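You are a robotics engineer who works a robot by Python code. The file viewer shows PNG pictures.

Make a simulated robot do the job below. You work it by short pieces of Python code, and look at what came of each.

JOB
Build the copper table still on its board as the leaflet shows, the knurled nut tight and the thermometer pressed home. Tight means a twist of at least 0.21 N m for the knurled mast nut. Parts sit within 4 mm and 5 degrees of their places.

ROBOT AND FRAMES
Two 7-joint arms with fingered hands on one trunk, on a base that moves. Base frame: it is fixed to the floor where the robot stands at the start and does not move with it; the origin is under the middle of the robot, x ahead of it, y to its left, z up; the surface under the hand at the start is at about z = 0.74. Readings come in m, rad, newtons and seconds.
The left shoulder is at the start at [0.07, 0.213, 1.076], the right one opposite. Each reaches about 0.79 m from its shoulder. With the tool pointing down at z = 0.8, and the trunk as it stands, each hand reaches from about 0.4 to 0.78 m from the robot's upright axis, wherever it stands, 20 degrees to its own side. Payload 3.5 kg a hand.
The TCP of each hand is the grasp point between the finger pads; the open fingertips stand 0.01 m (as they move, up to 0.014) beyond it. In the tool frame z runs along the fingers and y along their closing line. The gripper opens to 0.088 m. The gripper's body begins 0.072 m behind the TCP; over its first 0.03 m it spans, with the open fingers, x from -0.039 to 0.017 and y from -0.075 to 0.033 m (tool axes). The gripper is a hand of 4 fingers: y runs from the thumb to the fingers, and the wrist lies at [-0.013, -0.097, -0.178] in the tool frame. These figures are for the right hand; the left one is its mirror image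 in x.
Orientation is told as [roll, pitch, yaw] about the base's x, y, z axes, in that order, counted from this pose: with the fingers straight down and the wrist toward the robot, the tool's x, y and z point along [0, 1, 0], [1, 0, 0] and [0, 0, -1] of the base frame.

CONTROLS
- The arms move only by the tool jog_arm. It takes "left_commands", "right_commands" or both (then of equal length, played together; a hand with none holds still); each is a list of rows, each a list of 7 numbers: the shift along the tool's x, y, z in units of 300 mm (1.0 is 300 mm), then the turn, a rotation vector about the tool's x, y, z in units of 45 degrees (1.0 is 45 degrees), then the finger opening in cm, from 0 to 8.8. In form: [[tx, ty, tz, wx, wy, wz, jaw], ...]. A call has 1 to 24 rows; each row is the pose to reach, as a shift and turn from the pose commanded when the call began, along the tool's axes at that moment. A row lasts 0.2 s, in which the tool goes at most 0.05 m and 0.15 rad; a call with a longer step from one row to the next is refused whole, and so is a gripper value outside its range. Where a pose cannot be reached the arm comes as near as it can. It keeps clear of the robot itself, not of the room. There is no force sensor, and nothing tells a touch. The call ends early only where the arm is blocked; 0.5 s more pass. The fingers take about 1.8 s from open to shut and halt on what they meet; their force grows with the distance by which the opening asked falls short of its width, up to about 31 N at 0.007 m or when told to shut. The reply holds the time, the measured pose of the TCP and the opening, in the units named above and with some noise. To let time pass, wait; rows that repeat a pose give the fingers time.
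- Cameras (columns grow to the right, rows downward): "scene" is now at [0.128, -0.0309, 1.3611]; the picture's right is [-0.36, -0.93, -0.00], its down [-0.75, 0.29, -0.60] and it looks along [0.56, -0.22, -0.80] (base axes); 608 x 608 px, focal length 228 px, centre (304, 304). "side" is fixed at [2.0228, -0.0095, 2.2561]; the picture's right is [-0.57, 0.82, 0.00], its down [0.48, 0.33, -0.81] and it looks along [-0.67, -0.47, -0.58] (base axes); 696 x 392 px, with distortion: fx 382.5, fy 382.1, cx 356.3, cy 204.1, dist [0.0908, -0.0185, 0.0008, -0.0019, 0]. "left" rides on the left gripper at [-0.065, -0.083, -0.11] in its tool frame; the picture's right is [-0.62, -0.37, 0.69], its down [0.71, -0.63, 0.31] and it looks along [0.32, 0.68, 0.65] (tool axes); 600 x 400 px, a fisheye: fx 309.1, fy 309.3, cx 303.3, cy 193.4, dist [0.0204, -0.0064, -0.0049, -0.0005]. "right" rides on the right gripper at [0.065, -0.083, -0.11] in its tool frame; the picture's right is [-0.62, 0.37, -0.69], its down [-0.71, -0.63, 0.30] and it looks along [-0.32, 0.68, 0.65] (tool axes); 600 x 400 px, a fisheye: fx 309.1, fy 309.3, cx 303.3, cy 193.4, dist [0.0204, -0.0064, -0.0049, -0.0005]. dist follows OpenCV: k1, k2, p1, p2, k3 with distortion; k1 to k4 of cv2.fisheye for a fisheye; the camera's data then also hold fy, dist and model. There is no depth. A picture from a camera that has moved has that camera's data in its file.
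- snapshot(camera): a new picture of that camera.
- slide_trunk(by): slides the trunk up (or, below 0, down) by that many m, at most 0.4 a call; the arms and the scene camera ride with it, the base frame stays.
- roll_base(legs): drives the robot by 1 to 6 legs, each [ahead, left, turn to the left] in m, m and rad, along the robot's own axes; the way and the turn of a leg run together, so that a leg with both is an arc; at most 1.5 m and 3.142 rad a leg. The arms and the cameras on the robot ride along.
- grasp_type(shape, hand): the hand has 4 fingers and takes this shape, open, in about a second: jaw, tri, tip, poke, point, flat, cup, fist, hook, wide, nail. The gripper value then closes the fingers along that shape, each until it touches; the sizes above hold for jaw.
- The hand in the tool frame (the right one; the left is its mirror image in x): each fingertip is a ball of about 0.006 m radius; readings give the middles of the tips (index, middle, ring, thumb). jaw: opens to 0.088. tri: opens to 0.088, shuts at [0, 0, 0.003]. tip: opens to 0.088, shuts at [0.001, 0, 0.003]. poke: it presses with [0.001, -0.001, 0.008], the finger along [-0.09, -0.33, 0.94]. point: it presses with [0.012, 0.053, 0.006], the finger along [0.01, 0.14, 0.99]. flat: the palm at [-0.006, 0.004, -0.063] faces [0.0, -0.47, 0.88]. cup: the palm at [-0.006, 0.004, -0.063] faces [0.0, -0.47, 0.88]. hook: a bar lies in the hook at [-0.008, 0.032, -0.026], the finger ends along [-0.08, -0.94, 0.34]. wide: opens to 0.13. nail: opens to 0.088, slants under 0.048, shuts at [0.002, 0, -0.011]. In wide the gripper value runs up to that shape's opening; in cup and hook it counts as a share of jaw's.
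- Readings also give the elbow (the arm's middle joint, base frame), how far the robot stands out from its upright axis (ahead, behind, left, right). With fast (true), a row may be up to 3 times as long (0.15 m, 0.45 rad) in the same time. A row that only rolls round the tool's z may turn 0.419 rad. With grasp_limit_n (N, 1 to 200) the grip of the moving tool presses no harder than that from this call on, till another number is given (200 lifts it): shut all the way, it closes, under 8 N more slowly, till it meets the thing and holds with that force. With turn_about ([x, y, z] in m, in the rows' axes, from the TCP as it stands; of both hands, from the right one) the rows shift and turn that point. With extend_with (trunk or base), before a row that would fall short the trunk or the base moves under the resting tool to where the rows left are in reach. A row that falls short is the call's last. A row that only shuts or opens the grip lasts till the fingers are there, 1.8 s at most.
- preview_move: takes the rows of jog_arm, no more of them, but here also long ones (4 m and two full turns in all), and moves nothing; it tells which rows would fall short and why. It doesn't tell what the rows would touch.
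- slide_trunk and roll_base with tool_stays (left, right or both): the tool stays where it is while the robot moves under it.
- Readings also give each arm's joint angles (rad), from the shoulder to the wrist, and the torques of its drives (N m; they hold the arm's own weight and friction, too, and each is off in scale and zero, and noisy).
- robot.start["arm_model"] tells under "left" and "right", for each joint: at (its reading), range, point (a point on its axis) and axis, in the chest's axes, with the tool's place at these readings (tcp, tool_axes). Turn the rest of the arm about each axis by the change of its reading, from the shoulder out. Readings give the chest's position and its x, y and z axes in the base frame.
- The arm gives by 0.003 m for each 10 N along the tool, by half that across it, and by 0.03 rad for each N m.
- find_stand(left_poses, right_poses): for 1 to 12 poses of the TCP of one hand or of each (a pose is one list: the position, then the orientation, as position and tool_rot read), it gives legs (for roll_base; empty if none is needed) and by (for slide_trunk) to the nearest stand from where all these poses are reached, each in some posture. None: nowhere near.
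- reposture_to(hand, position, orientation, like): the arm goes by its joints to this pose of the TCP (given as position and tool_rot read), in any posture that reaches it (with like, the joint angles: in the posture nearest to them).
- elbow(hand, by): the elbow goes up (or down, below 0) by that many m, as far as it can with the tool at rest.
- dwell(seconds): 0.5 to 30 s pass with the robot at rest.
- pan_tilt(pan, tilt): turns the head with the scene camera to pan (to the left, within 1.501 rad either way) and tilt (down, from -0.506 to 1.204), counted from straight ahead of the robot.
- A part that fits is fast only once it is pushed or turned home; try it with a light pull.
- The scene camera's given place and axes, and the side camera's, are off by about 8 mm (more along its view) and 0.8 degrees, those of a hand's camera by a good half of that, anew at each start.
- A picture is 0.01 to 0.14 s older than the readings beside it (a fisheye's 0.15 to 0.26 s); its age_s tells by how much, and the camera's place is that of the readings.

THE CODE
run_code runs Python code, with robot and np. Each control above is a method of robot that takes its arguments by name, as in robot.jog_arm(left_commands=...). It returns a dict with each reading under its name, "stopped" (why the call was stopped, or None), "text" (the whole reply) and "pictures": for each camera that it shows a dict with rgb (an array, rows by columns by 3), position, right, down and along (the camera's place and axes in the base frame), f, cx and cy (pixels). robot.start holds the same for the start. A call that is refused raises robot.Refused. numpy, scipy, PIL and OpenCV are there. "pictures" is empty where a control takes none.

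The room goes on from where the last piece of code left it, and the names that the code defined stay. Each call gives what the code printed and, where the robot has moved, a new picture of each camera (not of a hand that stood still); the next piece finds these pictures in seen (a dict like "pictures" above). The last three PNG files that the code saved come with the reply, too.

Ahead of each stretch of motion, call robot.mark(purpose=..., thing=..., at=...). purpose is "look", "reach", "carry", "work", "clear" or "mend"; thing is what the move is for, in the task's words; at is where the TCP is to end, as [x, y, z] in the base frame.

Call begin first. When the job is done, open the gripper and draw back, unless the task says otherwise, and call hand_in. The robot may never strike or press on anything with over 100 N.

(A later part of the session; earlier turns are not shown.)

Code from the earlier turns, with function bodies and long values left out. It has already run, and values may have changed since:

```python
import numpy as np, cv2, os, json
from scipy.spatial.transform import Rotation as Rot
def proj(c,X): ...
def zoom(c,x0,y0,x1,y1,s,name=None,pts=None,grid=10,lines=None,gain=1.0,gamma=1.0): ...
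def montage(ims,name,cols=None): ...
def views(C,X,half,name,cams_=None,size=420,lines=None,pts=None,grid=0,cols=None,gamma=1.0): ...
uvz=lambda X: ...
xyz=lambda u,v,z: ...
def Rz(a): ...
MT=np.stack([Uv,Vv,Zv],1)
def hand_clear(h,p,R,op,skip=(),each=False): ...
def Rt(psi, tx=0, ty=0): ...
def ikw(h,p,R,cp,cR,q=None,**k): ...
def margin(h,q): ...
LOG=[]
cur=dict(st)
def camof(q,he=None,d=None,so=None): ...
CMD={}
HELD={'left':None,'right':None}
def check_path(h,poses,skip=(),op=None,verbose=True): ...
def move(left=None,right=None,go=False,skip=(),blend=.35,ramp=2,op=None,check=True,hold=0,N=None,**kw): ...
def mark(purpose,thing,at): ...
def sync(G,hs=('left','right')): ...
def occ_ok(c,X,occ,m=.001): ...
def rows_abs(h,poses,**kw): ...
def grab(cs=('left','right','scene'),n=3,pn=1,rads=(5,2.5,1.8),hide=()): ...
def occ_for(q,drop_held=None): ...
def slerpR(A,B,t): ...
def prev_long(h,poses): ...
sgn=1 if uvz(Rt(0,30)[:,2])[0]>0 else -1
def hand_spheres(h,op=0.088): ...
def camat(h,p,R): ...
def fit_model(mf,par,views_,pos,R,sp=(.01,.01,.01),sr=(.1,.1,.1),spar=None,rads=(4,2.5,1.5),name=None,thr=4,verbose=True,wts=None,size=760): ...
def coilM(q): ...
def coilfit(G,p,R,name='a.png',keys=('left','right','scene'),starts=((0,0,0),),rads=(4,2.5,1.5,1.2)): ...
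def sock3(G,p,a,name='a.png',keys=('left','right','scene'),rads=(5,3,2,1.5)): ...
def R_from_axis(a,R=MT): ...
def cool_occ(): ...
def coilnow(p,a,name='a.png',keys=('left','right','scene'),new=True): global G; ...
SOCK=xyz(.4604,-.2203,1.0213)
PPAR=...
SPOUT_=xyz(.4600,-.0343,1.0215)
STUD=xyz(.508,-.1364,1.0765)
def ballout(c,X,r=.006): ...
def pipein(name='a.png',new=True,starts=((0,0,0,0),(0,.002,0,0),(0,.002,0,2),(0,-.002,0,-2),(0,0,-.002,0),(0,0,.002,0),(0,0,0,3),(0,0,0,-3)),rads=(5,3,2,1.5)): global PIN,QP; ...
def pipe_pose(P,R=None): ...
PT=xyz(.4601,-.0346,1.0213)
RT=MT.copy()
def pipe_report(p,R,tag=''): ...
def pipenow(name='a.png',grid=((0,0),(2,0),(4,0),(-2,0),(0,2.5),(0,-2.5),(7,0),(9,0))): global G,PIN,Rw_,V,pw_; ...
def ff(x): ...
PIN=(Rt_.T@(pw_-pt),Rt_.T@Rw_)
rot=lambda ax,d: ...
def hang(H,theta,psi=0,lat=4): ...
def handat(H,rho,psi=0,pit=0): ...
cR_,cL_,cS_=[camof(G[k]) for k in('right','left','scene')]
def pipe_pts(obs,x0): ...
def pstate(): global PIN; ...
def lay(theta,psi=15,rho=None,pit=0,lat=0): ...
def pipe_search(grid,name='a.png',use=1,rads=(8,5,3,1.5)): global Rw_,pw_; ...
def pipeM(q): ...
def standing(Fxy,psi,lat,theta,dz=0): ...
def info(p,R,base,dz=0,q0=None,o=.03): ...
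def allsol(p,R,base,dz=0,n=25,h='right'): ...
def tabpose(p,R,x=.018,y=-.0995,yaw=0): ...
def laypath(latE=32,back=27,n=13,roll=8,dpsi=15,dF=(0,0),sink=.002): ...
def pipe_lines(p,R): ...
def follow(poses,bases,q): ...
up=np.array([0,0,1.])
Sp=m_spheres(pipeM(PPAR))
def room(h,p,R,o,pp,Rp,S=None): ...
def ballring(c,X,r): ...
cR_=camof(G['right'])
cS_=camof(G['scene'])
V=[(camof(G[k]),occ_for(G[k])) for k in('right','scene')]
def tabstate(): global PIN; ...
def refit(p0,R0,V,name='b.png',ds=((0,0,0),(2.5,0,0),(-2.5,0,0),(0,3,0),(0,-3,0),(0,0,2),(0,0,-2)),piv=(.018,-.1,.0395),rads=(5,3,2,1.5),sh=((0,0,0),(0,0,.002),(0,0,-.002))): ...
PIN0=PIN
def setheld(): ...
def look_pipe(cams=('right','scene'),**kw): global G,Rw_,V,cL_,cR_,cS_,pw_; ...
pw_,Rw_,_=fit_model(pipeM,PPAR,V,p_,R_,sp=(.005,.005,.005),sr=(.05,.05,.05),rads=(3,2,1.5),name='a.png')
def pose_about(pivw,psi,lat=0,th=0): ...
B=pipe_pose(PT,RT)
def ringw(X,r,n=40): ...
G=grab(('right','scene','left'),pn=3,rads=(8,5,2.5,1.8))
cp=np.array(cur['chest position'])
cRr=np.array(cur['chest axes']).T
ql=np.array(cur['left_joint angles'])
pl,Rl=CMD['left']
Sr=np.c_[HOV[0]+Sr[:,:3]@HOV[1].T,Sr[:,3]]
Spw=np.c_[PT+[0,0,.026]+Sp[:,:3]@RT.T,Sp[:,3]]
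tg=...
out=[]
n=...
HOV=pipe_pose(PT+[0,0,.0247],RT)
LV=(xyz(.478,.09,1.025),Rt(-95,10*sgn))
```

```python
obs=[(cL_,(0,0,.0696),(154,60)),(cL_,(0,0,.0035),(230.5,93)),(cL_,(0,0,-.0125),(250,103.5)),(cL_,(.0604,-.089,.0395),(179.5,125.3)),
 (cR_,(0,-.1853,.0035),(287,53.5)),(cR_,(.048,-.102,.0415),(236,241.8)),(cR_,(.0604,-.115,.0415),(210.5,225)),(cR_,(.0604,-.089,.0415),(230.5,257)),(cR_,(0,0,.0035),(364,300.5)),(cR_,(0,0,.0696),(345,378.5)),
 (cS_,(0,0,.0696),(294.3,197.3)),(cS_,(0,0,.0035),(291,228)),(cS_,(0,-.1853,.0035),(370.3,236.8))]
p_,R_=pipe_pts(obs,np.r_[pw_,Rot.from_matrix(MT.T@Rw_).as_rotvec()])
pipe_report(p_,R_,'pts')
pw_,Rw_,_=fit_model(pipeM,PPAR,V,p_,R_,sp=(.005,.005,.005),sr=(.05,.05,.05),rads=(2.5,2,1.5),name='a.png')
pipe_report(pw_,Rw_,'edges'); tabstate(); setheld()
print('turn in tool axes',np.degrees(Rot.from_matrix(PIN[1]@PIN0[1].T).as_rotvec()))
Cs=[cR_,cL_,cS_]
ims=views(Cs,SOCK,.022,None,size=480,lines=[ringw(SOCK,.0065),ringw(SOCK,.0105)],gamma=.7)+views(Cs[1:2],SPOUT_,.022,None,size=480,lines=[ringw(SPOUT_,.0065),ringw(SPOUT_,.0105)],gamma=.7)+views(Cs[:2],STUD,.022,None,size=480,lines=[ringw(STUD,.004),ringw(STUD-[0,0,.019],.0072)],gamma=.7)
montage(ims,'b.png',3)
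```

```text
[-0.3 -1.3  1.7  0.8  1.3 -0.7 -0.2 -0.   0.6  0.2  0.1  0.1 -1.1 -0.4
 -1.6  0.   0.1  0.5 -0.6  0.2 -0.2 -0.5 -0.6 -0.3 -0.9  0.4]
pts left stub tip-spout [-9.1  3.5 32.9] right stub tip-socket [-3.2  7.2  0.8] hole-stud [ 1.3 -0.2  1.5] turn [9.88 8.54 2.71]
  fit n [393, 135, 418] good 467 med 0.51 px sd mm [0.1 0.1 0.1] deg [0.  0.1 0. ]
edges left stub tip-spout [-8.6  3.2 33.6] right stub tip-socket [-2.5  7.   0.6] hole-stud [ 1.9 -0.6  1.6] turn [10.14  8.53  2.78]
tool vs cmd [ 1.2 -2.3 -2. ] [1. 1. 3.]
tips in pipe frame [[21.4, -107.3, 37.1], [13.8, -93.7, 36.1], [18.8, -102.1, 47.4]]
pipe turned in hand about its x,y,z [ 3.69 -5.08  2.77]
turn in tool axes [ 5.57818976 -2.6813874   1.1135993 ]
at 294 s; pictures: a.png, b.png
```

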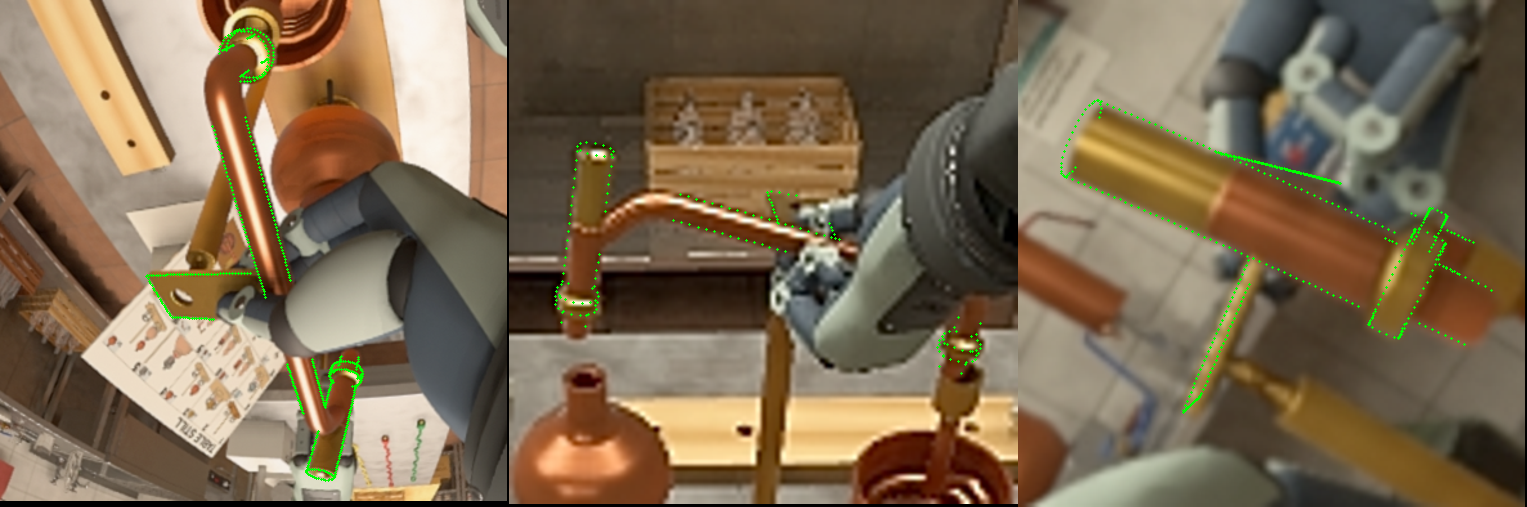

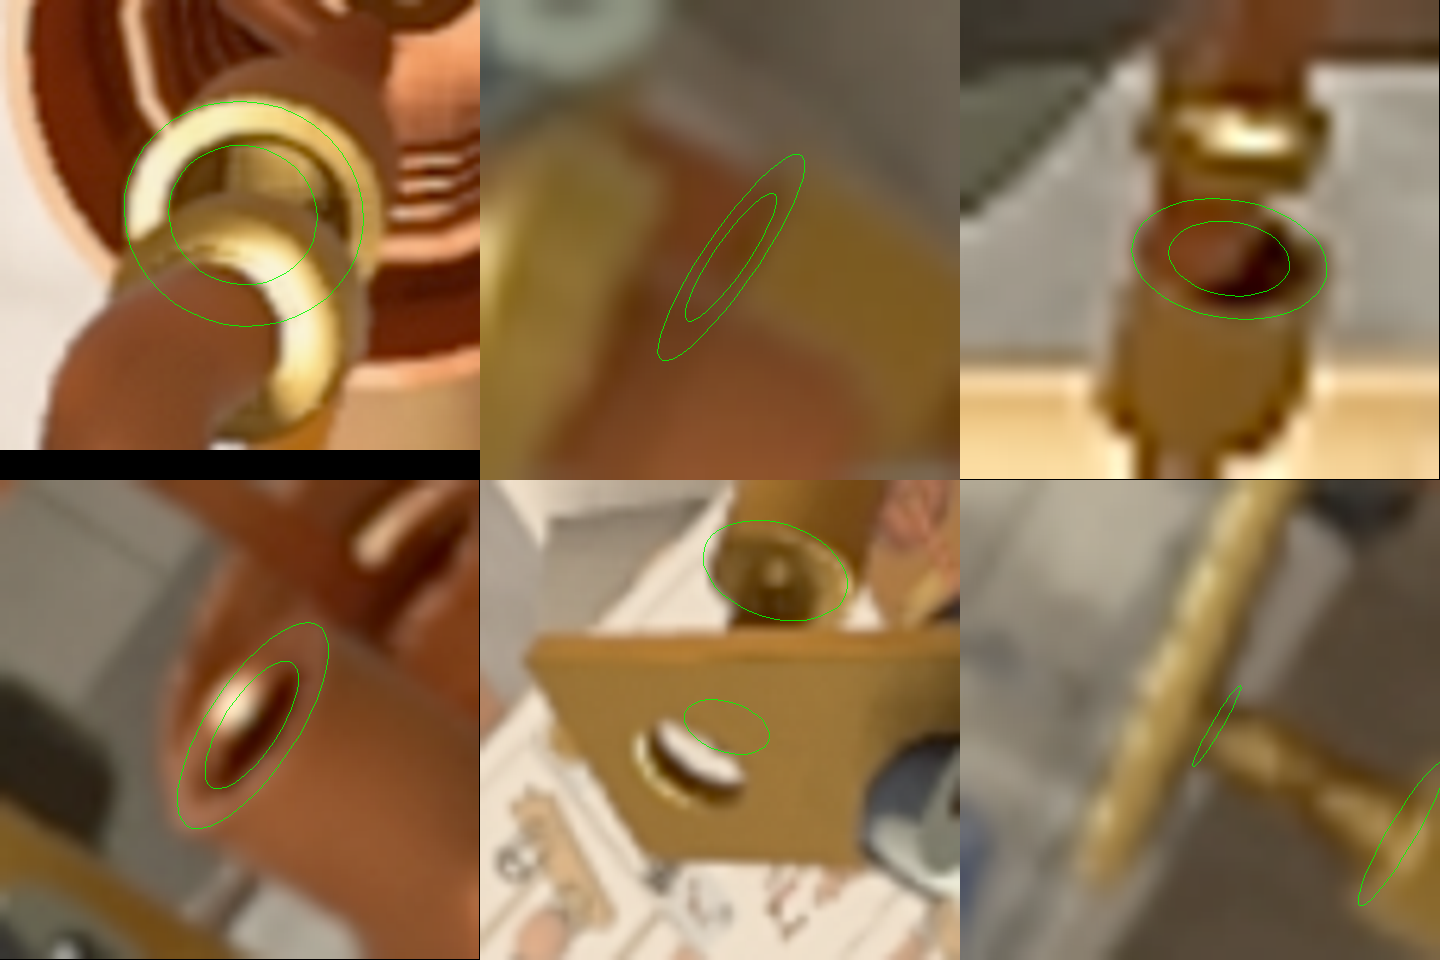

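```python
sync(G)
HOV=pipe_pose(PT+[0,0,.0267],RT); print(np.round(uvz(HOV[0]-CMD['right'][0])*1000,1))
p0,R0_=CMD['right']
PO=move(right=[(p0+(HOV[0]-p0)*.5+up*.002,slerpR(R0_,HOV[1],.4),0.),(HOV[0],HOV[1],0.)],N=7)['right']
Bp=pipe_pose(PT,RT); print(prev_long('right',[HOV,Bp,(Bp[0]-Bp[1][:,2]*.06,Bp[1])]))
for p,R,o in PO: pipe_report(p+R@PIN[0],R@PIN[1])
```

```text
sync left [ 1.5 -0.4 -0.5] [-1.  3. -0.]
sync right [ 1.2 -2.3 -2. ] [1. 1. 3.]
[-2.6  2.7  3.4]
right 7 rows; hand (0.016, 'mast', 0) arm (0.184, 'coil', 0) held (0.001, 'coil', 0) ikerr 0.0000 margin 0.34 [2.17 0.53 1.44 1.78 1.13 0.11 2.48]
preview: every row is in reach
every row is in reach
 left stub tip-spout [-8.3  3.2 33. ] right stub tip-socket [-2.4  6.7  1.4] hole-stud [ 1.8 -0.5  2.2] turn [9.73 8.18 2.66]
 left stub tip-spout [-7.5  3.  31.2] right stub tip-socket [-2.1  5.9  3.7] hole-stud [ 1.6 -0.4  3.7] turn [8.48 7.13 2.32]
 left stub tip-spout [-5.9  2.6 27.9] right stub tip-socket [-1.6  4.6  7.2] hole-stud [ 1.2 -0.3  6. ] turn [6.41 5.39 1.76]
 left stub tip-spout [-3.6  1.7 22.8] right stub tip-socket [-1.   2.8 10.9] hole-stud [ 0.7 -0.3  7.9] turn [3.72 3.13 1.02]
 left stub tip-spout [-1.6  0.6 18.5] right stub tip-socket [-0.6  1.4 13.3] hole-stud [ 0.4 -0.2  8.8] turn [1.66 1.39 0.45]
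 left stub tip-spout [-0.3 -0.1 15.9] right stub tip-socket [-0.4  0.7 14.7] hole-stud [ 0.2 -0.2  9.3] turn [0.41 0.35 0.11]
 left stub tip-spout [ 0.1 -0.3 15. ] right stub tip-socket [-0.3  0.4 15.2] hole-stud [ 0.1 -0.2  9.5] turn [-0. -0. -0.]
at 294 s; pictures: scene, side
```

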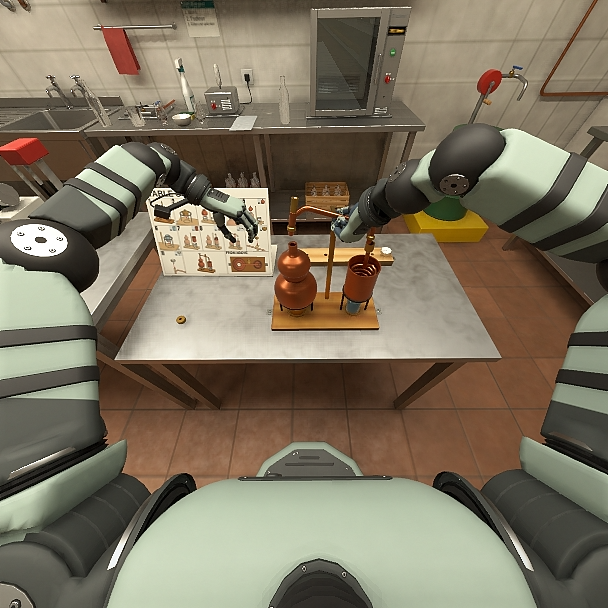

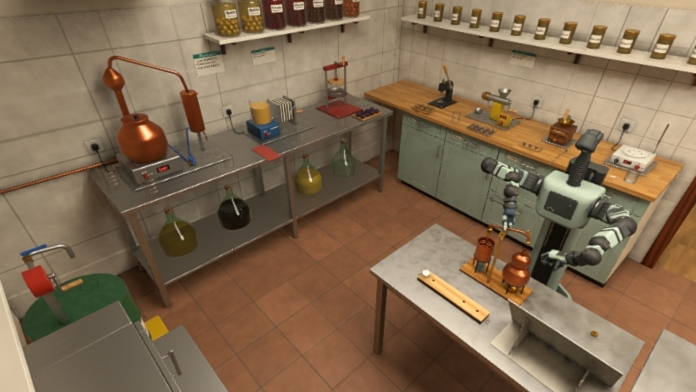

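```python
mark('mend','pipe',HOV[0])
r=rows_abs('right',PO+[PO[-1]]*2)
print(cur['right_fingertips'],cur['right_gripper_width'],cur['right_joint angles'])
look_pipe(cams=('right','scene','left'),sh=((0,0,0),),ds=((0,0,0),(-1.5,-1,0),(1.5,1,0),(3,2.5,0.7),(-3,-2.5,-.7),(5,4,1),(-5,-4,-1),(8,6,2),(-8,-6,-2),(0,2,0),(0,-2,0)))
pipe_report(pw_,Rw_); print('turn in tool axes',np.degrees(Rot.from_matrix(PIN[1]@PIN0[1].T).as_rotvec()))
```

```text
right at [ 0.4764 -0.1365  1.0885] read-cmd [ 1.2  0.  -3.3] [ 2.  2. -9.] w 0.0004 tq [15.28, -0.71, 6.76, -3.0, -0.84, 0.6, 0.05] t 296.2
[[0.0064, 0.0026, 0.003], [-0.0098, 0.0056, 0.0028], [-0.0212, -0.0042, -0.0547], [-0.0007, -0.0058, 0.0022]] 0.0004 [2.164, 0.527, 1.457, 1.789, 1.148, 0.12, 2.499]
[(114, 0.1), (165, 0.09), (117, 0.1)]
{'right': [-0.7, 0.2, -0.4, -1.4, 0.4, -0.5], 'scene': [0.4, 0.3, -0.4, -0.2, -0.2, 0.1], 'left': [-0.2, 0.0, -0.5, -0.7, 0.6, 0.0]}
539 [ 0.466  -0.0377  1.035 ] [-1.  -4.9 -6.3]
480 [ 0.4658 -0.0375  1.0367] [-1.2 -5.  -5.6]
428 [ 0.4656 -0.0369  1.0382] [-1.2 -4.8 -4.9]
306 [ 0.4647 -0.0344  1.0429] [-0.4 -4.  -1.2]
304 [ 0.4622 -0.0347  1.0476] [-1.1  0.1 -1.3]
  fit n [333, 106, 378] good 540 med 0.36 px sd mm [0.1 0.1 0.1] deg [0.1 0.1 0. ]
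tool vs cmd [ 0.7  0.3 -0.1] [ 4.  3. -4.]
tips in pipe frame [[21.9, -107.8, 37.4], [14.9, -93.0, 36.3], [19.9, -102.1, 46.6]]
pipe turned in hand about its x,y,z [ -2.58 -10.32   1.37]
 left stub tip-spout [ 6.9 -4.6  2.1] right stub tip-socket [ 1.9 -2.8 22.3] hole-stud [ 0.   0.8 11.3] turn [-6.25 -4.93 -1.17]
turn in tool axes [ 7.68063542 -1.24244181 -6.78036119]
at 296 s; pictures: scene, right, side, b.png
```

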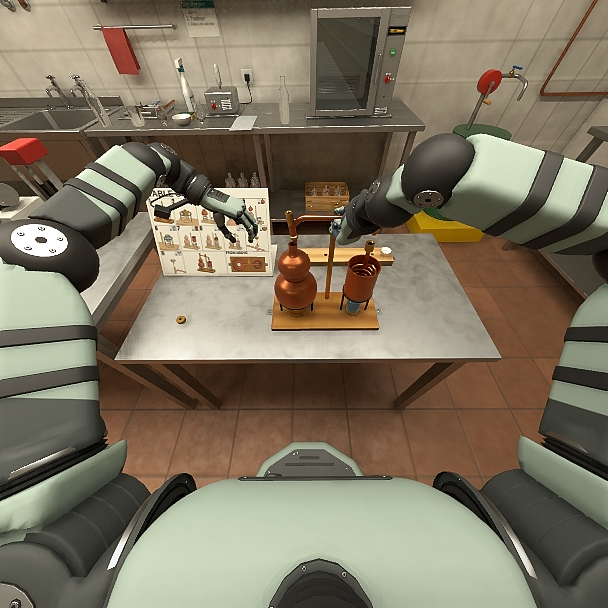

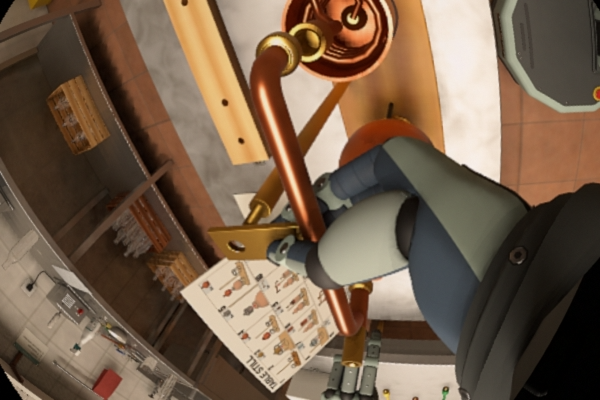

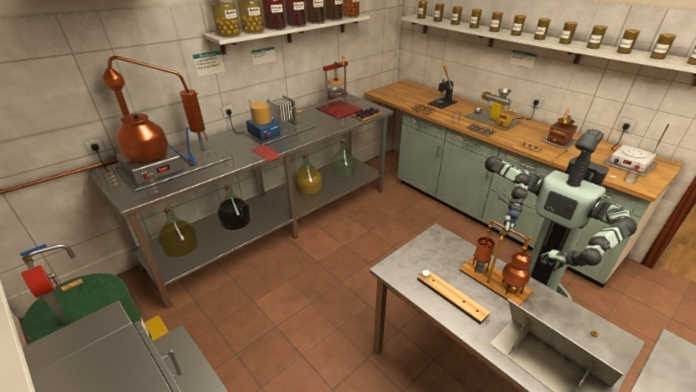

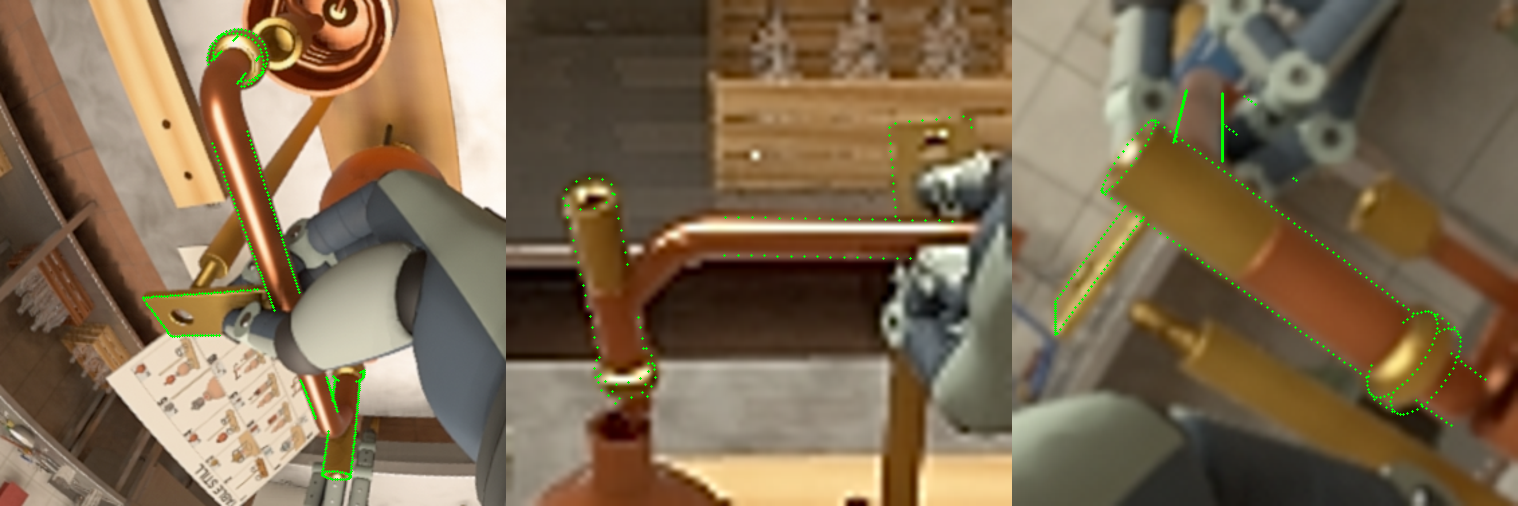

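```python
sync(G,('right',))
HOV=pipe_pose(PT+[0,0,.0227],RT); print(np.round(uvz(HOV[0]-CMD['right'][0])*1000,1))
p0,R0_=CMD['right']
PO=move(right=[(p0+(HOV[0]-p0)*.3,slerpR(R0_,HOV[1],.6),0.),(HOV[0],HOV[1],0.)],N=6)['right']
for p,R,o in PO: pipe_report(p+R@PIN[0],R@PIN[1])
mark('carry','pipe',B[0])
r=rows_abs('right',PO+[PO[-1]]*3)
print(cur['right_fingertips'],cur['right_gripper_width'],cur['right_joint angles'])
DS=((0,0,0),(-1.5,-1,0),(1.5,1,0),(3,2.5,0.7),(-3,-2.5,-.7),(5,4,1),(-5,-4,-1),(8,6,2),(0,2,0),(0,-2,0))
look_pipe(cams=('right','scene','left'),sh=((0,0,0),),ds=DS)
pipe_report(pw_,Rw_); print('turn in tool axes',np.degrees(Rot.from_matrix(PIN[1]@PIN0[1].T).as_rotvec()))
zoom(cL_,160,40,320,170,9,'a.png',grid=0,gamma=.7)
```

```text
sync right [ 0.7  0.3 -0.1] [ 4.  3. -4.]
[ 0.3 -1.8 -3.3]
right 6 rows; hand (0.018, 'mast', 4) arm (0.186, 'coil', 5) held (0.002, 'head', 0) ikerr 0.0000 margin 0.33 [2.13 0.58 1.48 1.74 1.09 0.   2.47]
preview: every row is in reach
 left stub tip-spout [ 6.5 -4.3  2.7] right stub tip-socket [ 1.8 -2.6 21.7] hole-stud [ 0.   0.8 11.1] turn [-5.9  -4.66 -1.1 ]
 left stub tip-spout [ 5.3 -3.4  4.3] right stub tip-socket [ 1.5 -2.  20.1] hole-stud [ 0.   0.7 10.3] turn [-4.86 -3.84 -0.91]
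 left stub tip-spout [ 3.4 -2.   6.9] right stub tip-socket [ 0.9 -1.  17.2] hole-stud [0.1 0.5 8.9] turn [-3.14 -2.48 -0.59]
 left stub tip-spout [ 1.5 -1.   9.2] right stub tip-socket [ 0.2 -0.2 14. ] hole-stud [0.1 0.2 7.1] turn [-1.4  -1.11 -0.26]
 left stub tip-spout [ 0.5 -0.5 10.6] right stub tip-socket [-0.2  0.3 11.9] hole-stud [ 0.1 -0.1  5.9] turn [-0.35 -0.28 -0.07]
 left stub tip-spout [ 0.1 -0.3 11. ] right stub tip-socket [-0.3  0.4 11.2] hole-stud [ 0.1 -0.2  5.5] turn [-0. -0. -0.]
right at [ 0.4773 -0.1379  1.0851] read-cmd [-0.9  0.3 -1.6] [-8. -7. -3.] w 0.0003 tq [15.19, -0.52, 6.98, -2.81, -1.0, 0.53, 0.04] t 298.1
[[0.004, 0.003, 0.0026], [-0.0098, 0.0056, 0.0028], [-0.0212, -0.0042, -0.0547], [-0.0007, -0.0058, 0.0022]] 0.0003 [2.133, 0.578, 1.487, 1.763, 1.103, 0.028, 2.492]
[(123, 0.07), (171, 0.1), (117, 0.1)]
{'right': [-1.3, 1.2, -0.5, -1.4, 1.0, -0.7], 'scene': [0.4, 0.3, -0.3, -0.1, -0.2, 0.0], 'left': [-0.2, 0.0, -0.5, -0.7, 0.7, 0.0]}
475 [ 0.4597 -0.0345  1.0414] [ 0.2 -0.5 -1.3]
463 [ 0.4597 -0.0337  1.0434] [-0.2 -0.5 -0.3]
435 [ 0.4599 -0.0342  1.0413] [-0.3 -0.8 -1.2]
432 [ 0.4599 -0.0342  1.0413] [-0.2 -0.8 -1.2]
428 [ 0.4602 -0.0344  1.0412] [-0.3 -1.1 -1.3]
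  fit n [313, 108, 405] good 473 med 0.40 px sd mm [0.1 0.1 0.1] deg [0.  0.1 0. ]
tool vs cmd [-0.8  0.2  0. ] [-7. -7. -1.]
tips in pipe frame [[20.2, -106.6, 37.5], [14.6, -93.8, 36.7], [19.6, -103.1, 46.8]]
pipe turned in hand about its x,y,z [ -3.53 -10.43   1.55]
 left stub tip-spout [-0.2 -0.5  8.3] right stub tip-socket [ 0.1  0.3 12.8] hole-stud [-0.3  1.   5.6] turn [-1.31 -0.53  0.22]
turn in tool axes [ 7.38805335 -1.42171362 -7.68904624]
at 298 s; pictures: scene, right, side, b.png, a.png
```

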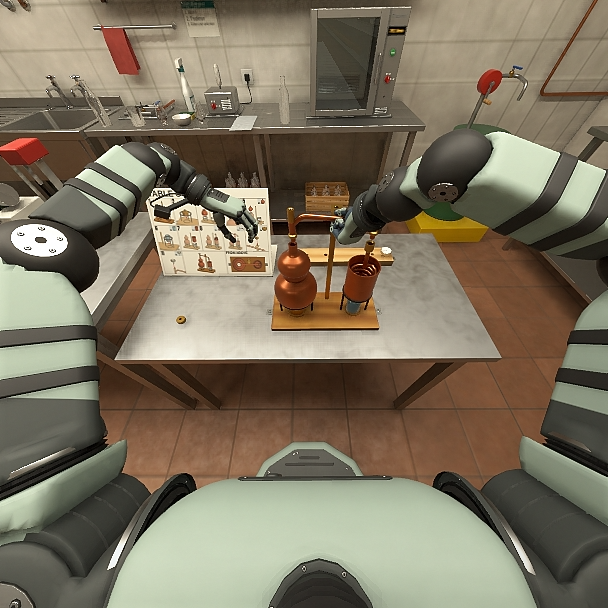

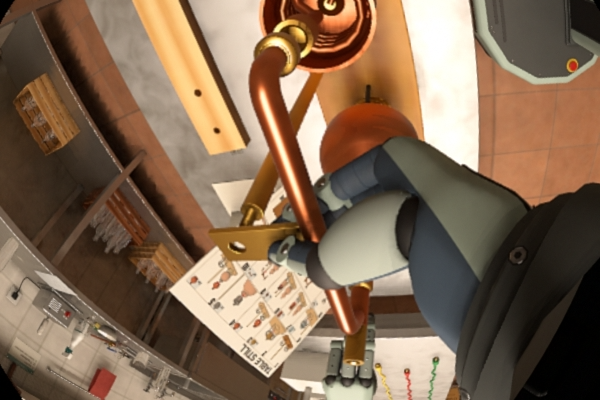

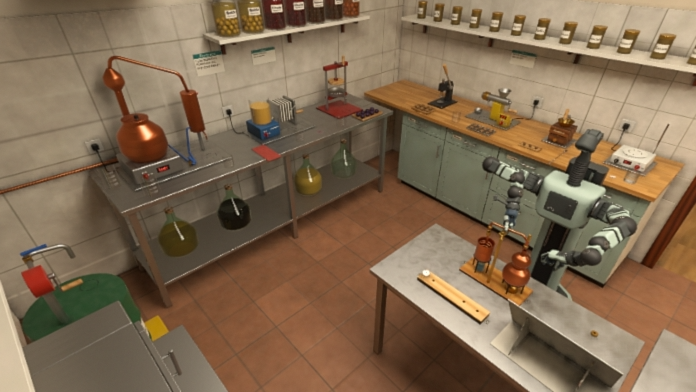

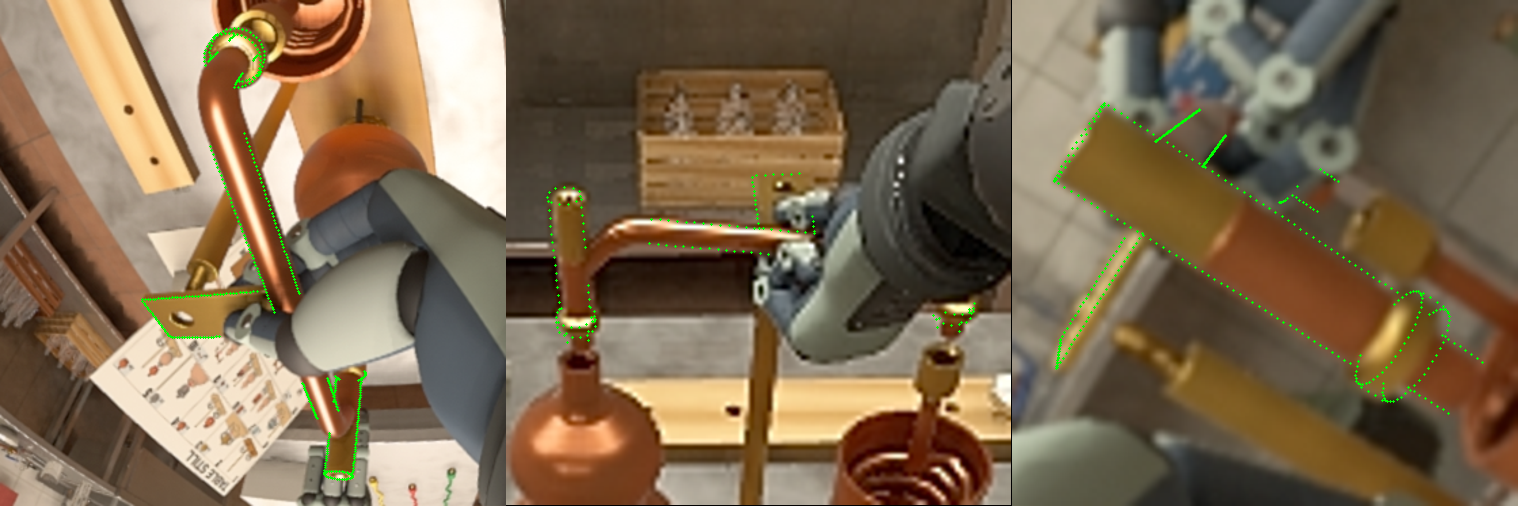

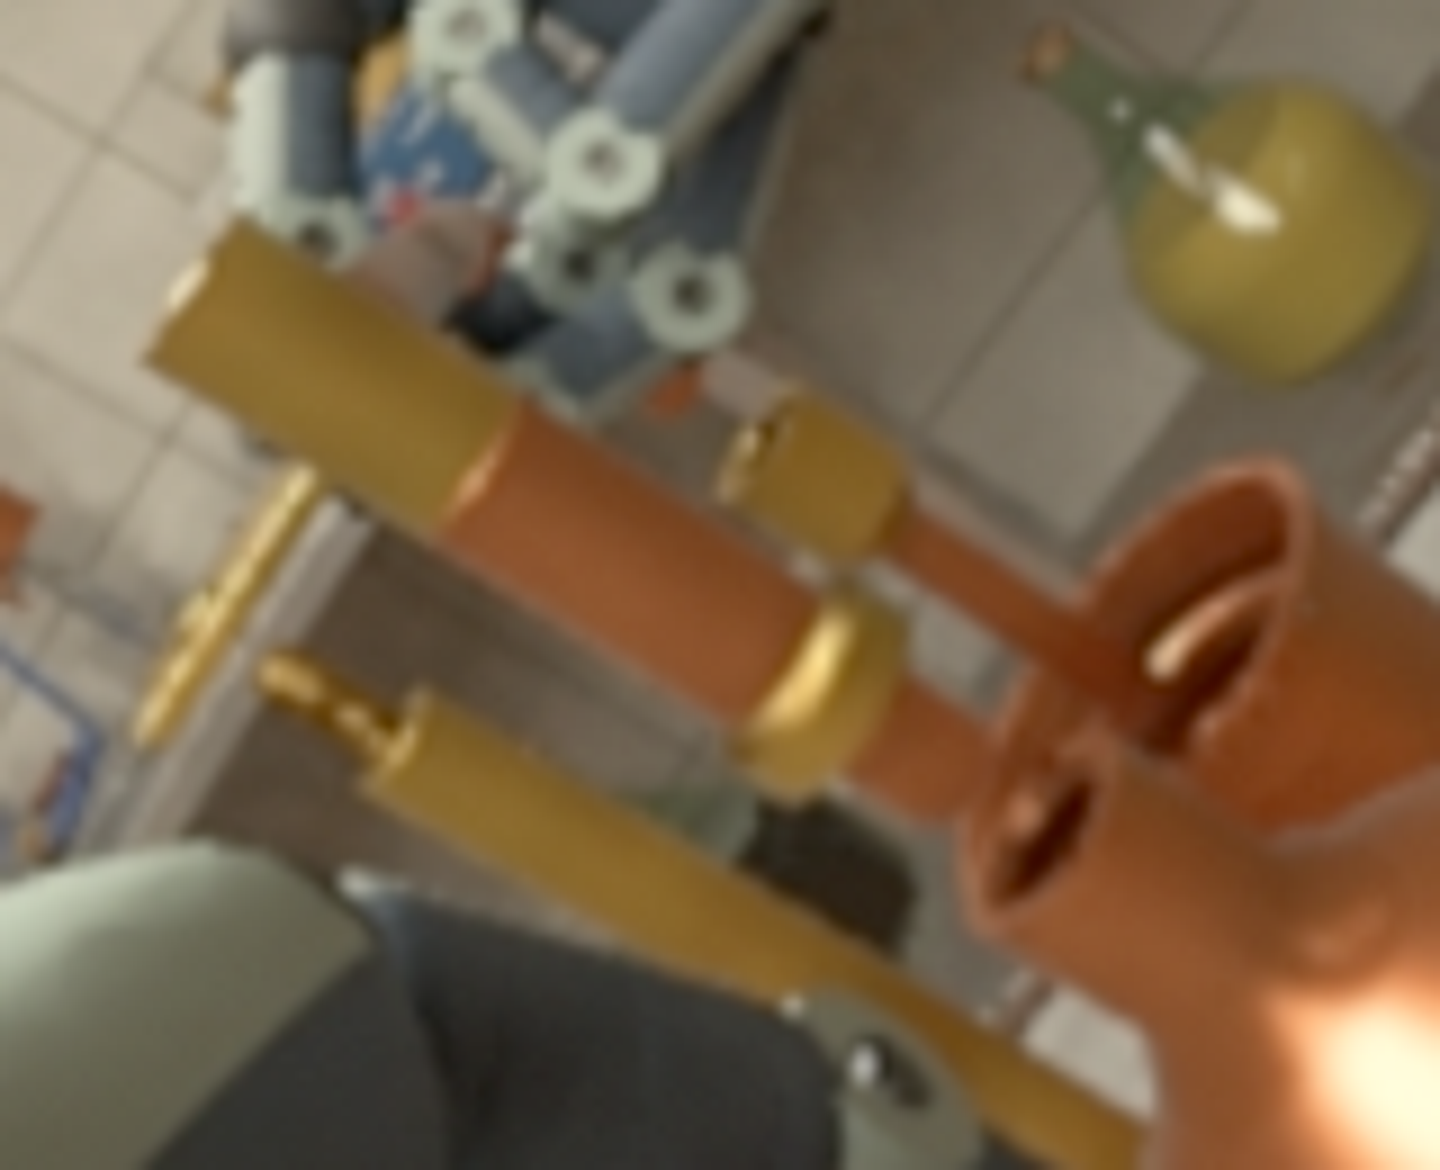

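```python
sync(G,('right',))
Rg=RT@rot([1,0,0],-.3)
def at_h(h):
    hole=STUD+MT@[0,.0002,0]; hole[2]=PT[2]+.038+h
    return pipe_pose(hole-Rg@[.048,-.102,.038],Rg)
hs=[.0218,.0200,.0178,.0152,.0124,.0096,.0068,.0042,.0020,.0008]
PO=[at_h(h)+(0.,) for h in hs]
for p,R,o in PO[::3]: pipe_report(p+R@PIN[0],R@PIN[1])
mark('carry','pipe',PO[-1][0])
r=rows_abs('right',PO+[PO[-1]]*2)
print(cur['right_fingertips'],cur['right_gripper_width'],cur['right_joint angles'])
look_pipe(cams=('right','scene','left'),sh=((0,0,0),(0,0,.003)),ds=DS[:5])
pipe_report(pw_,Rw_); print('turn in tool axes',np.degrees(Rot.from_matrix(PIN[1]@PIN0[1].T).as_rotvec()))
zoom(cL_,160,40,320,170,9,'a.png',grid=0,gamma=.7)
```

```text
sync right [-0.8  0.2  0. ] [-7. -7. -1.]
 left stub tip-spout [-0.  -0.2  9.6] right stub tip-socket [-0.4  0.5 10.7] hole-stud [0.  0.2 4.6] turn [-0.3 -0.   0. ]
 left stub tip-spout [-0.  -0.2  3. ] right stub tip-socket [-0.4  0.5  4.1] hole-stud [ 0.   0.2 -2. ] turn [-0.3 -0.   0. ]
 left stub tip-spout [-0.  -0.2 -5.4] right stub tip-socket [-0.4  0.5 -4.3] hole-stud [  0.    0.2 -10.4] turn [-0.3 -0.   0. ]
 left stub tip-spout [ -0.   -0.2 -11.4] right stub tip-socket [ -0.4   0.5 -10.3] hole-stud [  0.    0.2 -16.4] turn [-0.3 -0.   0. ]
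right at [ 0.4768 -0.1384  1.0634] read-cmd [-1.3 -0.6 -1.8] [5. 2. 5.] w 0.0004 tq [14.61, 0.1, 6.79, -2.92, -0.99, 0.56, 0.03] t 300.8
[[0.004, 0.003, 0.0026], [-0.0098, 0.0056, 0.0028], [-0.0212, -0.0042, -0.0547], [-0.002, -0.0052, 0.002]] 0.0004 [2.089, 0.604, 1.475, 1.798, 1.059, 0.063, 2.499]
[(119, 0.08), (143, 0.09), (120, 0.1)]
{'right': [-1.2, 0.6, -1.0, -1.1, 0.5, 0.6], 'scene': [0.3, 0.1, -0.4, -0.4, -0.1, 0.2], 'left': [-0.3, 0.1, -0.4, -0.7, 0.8, -0.0]}
411 [ 0.46   -0.0332  1.0273] [-0.  -1.   2.5]
401 [ 0.4597 -0.0357  1.0243] [-0.3  0.   0. ]
392 [ 0.4601 -0.0343  1.0235] [ 0.6 -0.9  0.8]
391 [ 0.4602 -0.0346  1.0235] [ 0.3 -0.9  0.5]
385 [ 0.4594 -0.0333  1.0274] [ 0.5 -0.5  2.5]
  fit n [308, 98, 364] good 417 med 0.46 px sd mm [0.1 0.1 0.1] deg [0.  0.1 0. ]
tool vs cmd [-0.1 -0.9  1. ] [7. 0. 5.]
tips in pipe frame [[20.8, -106.9, 37.4], [15.1, -94.1, 36.2], [19.5, -101.8, 46.2]]
pipe turned in hand about its x,y,z [ -1.16 -11.58   1.45]
 left stub tip-spout [ 0.4  1.5 -5.7] right stub tip-socket [ -0.1   2.4 -13.4] hole-stud [ -0.7  -0.5 -14.6] turn [ 2.45 -1.15 -0.06]
turn in tool axes [ 9.4291791  -1.32902435 -6.02724655]
at 301 s; pictures: scene, right, side, b.png, a.png
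```

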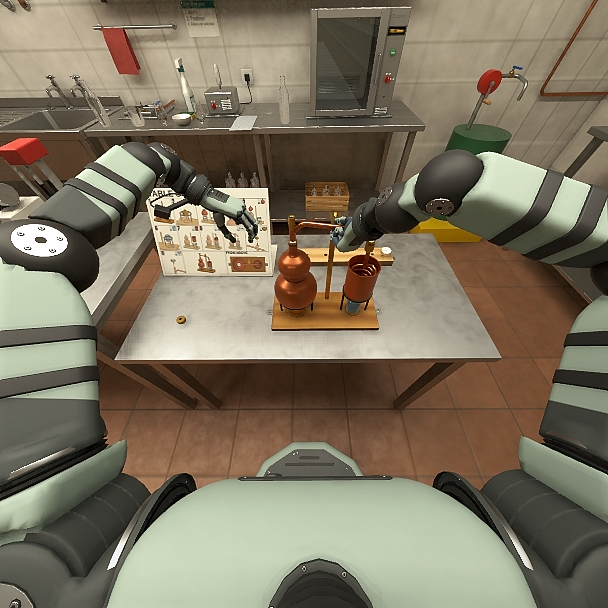

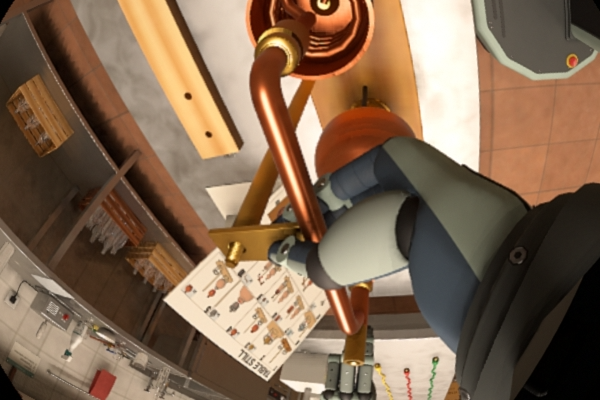

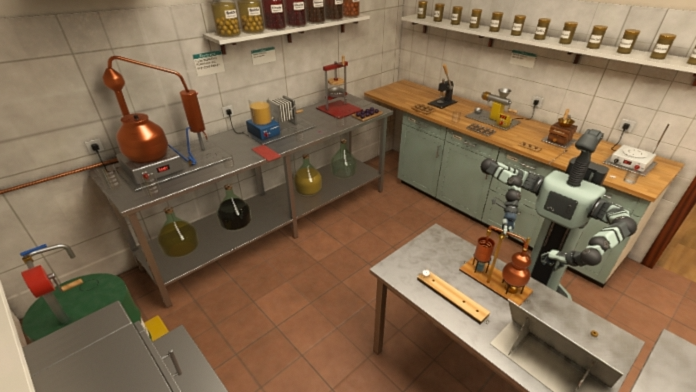

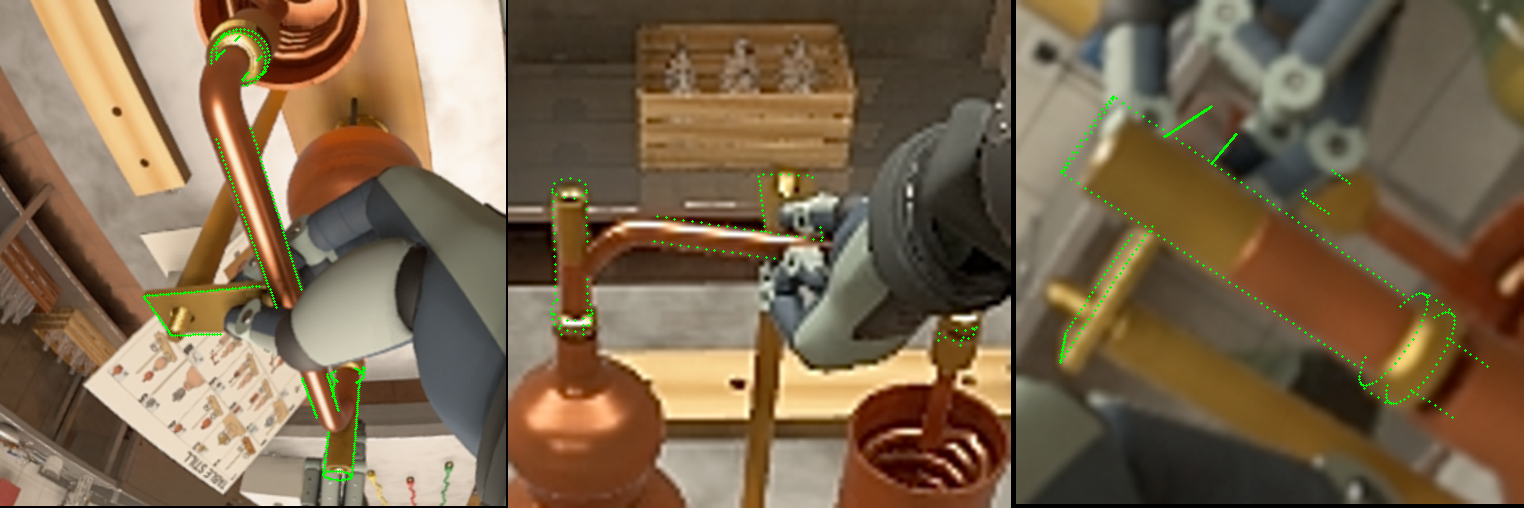

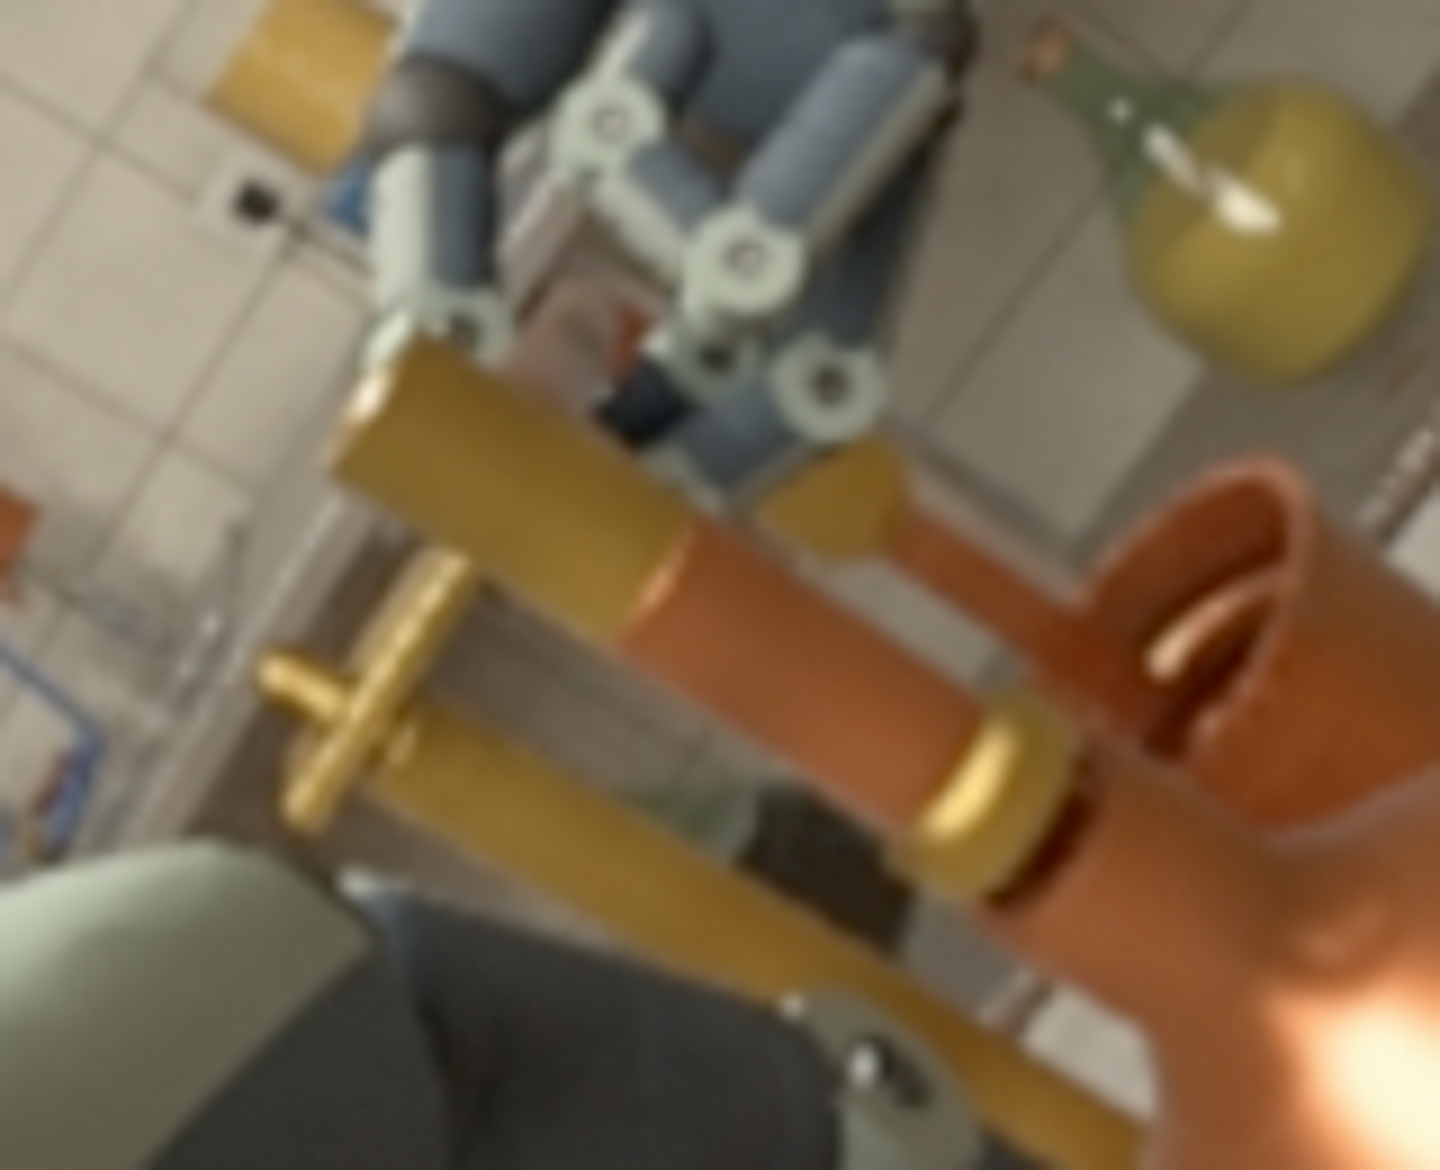

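```python
sync(G,('right',)); p0,R0_=CMD['right']; HELD['right']=None
pF=PT+[0,0,.0003]
bk=-(MT@rot([0,0,1],20)[:,0])
PO=[(p0+bk*d+up*z,R0_,o) for d,z,o in((0,-.0012,0.),(0,-.002,.007),(0,-.002,.016),(0,-.001,.026),(.001,0,.028),(.007,.0005,.028),(.018,.001,.028),(.034,.002,.028),(.052,.005,.028),(.066,.010,.028),(.072,.013,.028))]
for w in PO: print(room('right',*w,pF,RT),np.round(hand_clear('right',*w)[0]*1000,1),hand_clear('right',*w)[1])
check_path('right',PO); print(prev_long('right',[w[:2] for w in PO]))
```

```text
sync right [-0.1 -0.9  1. ] [7. 0. 5.]
(np.float64(-4.9), 21, [15.0, -94.0, 40.0]) 14.8 mast
(np.float64(-0.6), 21, [15.0, -94.0, 40.0]) 15.4 mast
(np.float64(3.8), 21, [12.0, -94.0, 40.0]) 16.1 mast
(np.float64(7.6), 21, [12.0, -94.0, 40.0]) 16.7 mast
(np.float64(7.6), 21, [12.0, -94.0, 40.0]) 18.0 mast
(np.float64(7.1), 21, [6.0, -97.0, 40.0]) 23.8 mast
(np.float64(6.1), 10, [0.0, -116.0, 40.0]) 34.5 mast
(np.float64(9.9), 10, [0.0, -120.0, 40.0]) 50.3 mast
(np.float64(22.1), 10, [0.0, -126.0, 39.0]) 57.8 coil
(np.float64(33.5), 10, [0.0, -130.0, 38.0]) 63.0 coil
(np.float64(38.8), 10, [0.0, -132.0, 38.0]) 66.3 coil
right 11 rows; hand (0.015, 'mast', 0) arm (0.167, 'coil', 1) held (9.0,) ikerr 0.0000 margin 0.33 [2.19 0.77 1.51 2.08 1.13 0.02 2.65]
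every row is in reach
at 301 s; pictures: scene, side
```

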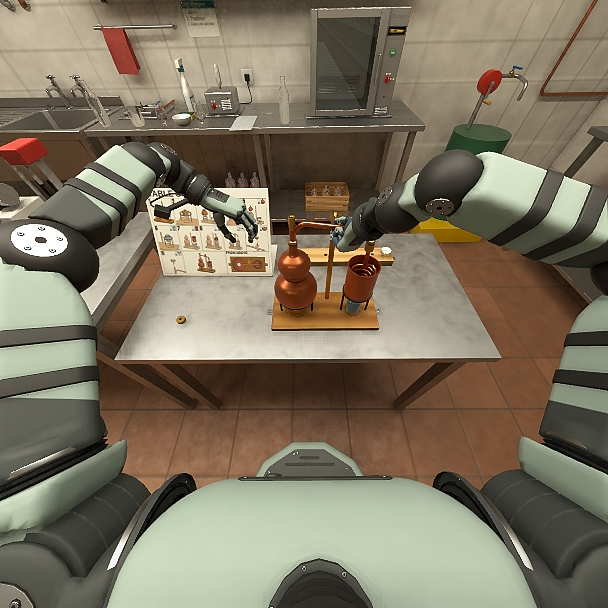

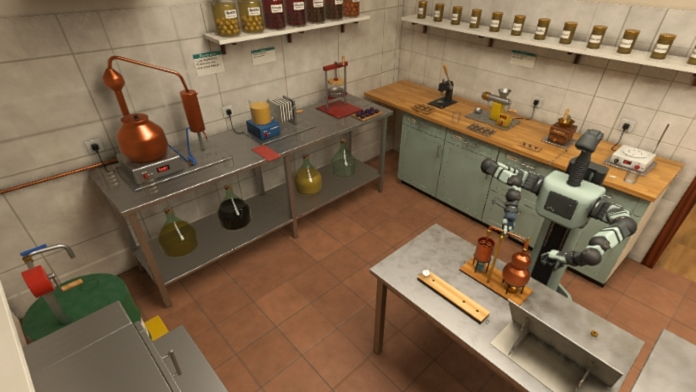

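```python
PO=PO[:4]+[PO[3][:2]+(.028,)]+PO[4:]
mark('clear','pipe',PO[-1][0])
r=rows_abs('right',PO+[PO[-1]])
G=grab(); cR_,cL_,cS_=[camof(G[k]) for k in('right','left','scene')]; V=[(camof(G[k]),occ_for(G[k])) for k in('right','scene','left')]
pw_,Rw_=refit(PT,RT,V,sh=((0,0,0),(0,0,.0015)),ds=((0,0,0),(.7,0,0),(-.7,0,0),(0,1,0),(0,-1,0)),rads=(3,2,1.5))
pipe_report(pw_,Rw_); print(np.round(uvz(pw_-PT)*1000,1))
zoom(cL_,160,40,320,170,9,'a.png',grid=0,gamma=.7)
```

```text
right at [ 0.4091 -0.1639  1.0774] read-cmd [-0.5  3.1 -1.1] [-1.  1. -4.] w 0.0278 tq [12.21, -2.22, 5.59, -2.99, -0.59, 0.35, 0.06] t 305.4
[(121, 0.1), (140, 0.11), (153, 0.1)]
{'left': [-0.2, 0.1, -0.4, -0.7, 0.8, -0.2], 'right': [-1.4, 0.4, -1.1, -1.1, 0.8, -0.1], 'scene': [0.4, 0.1, -0.3, -0.3, -0.2, 0.2]}
507 [ 0.4607 -0.035   1.0201] [-0.2 -0.6 -0.1]
503 [ 0.4607 -0.0351  1.0201] [-0.2 -0.6 -0.1]
503 [ 0.4607 -0.0351  1.0201] [-0.3 -0.6 -0.1]
499 [ 0.4607 -0.035   1.02  ] [-0.2 -0.6 -0.1]
486 [ 0.4606 -0.035   1.02  ] [-0.1 -0.5 -0.1]
  fit n [302, 108, 417] good 506 med 0.35 px sd mm [0.1 0.1 0.1] deg [0.  0.1 0. ]
 left stub tip-spout [  0.8  -0.8 -12.9] right stub tip-socket [ -0.4  -0.1 -12.4] hole-stud [ -0.2  -0.8 -17.7] turn [-0.1  -0.63 -0.27]
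[ 0.6 -0.4 -1.2]
at 305 s; pictures: scene, right, side, b.png, a.png
```

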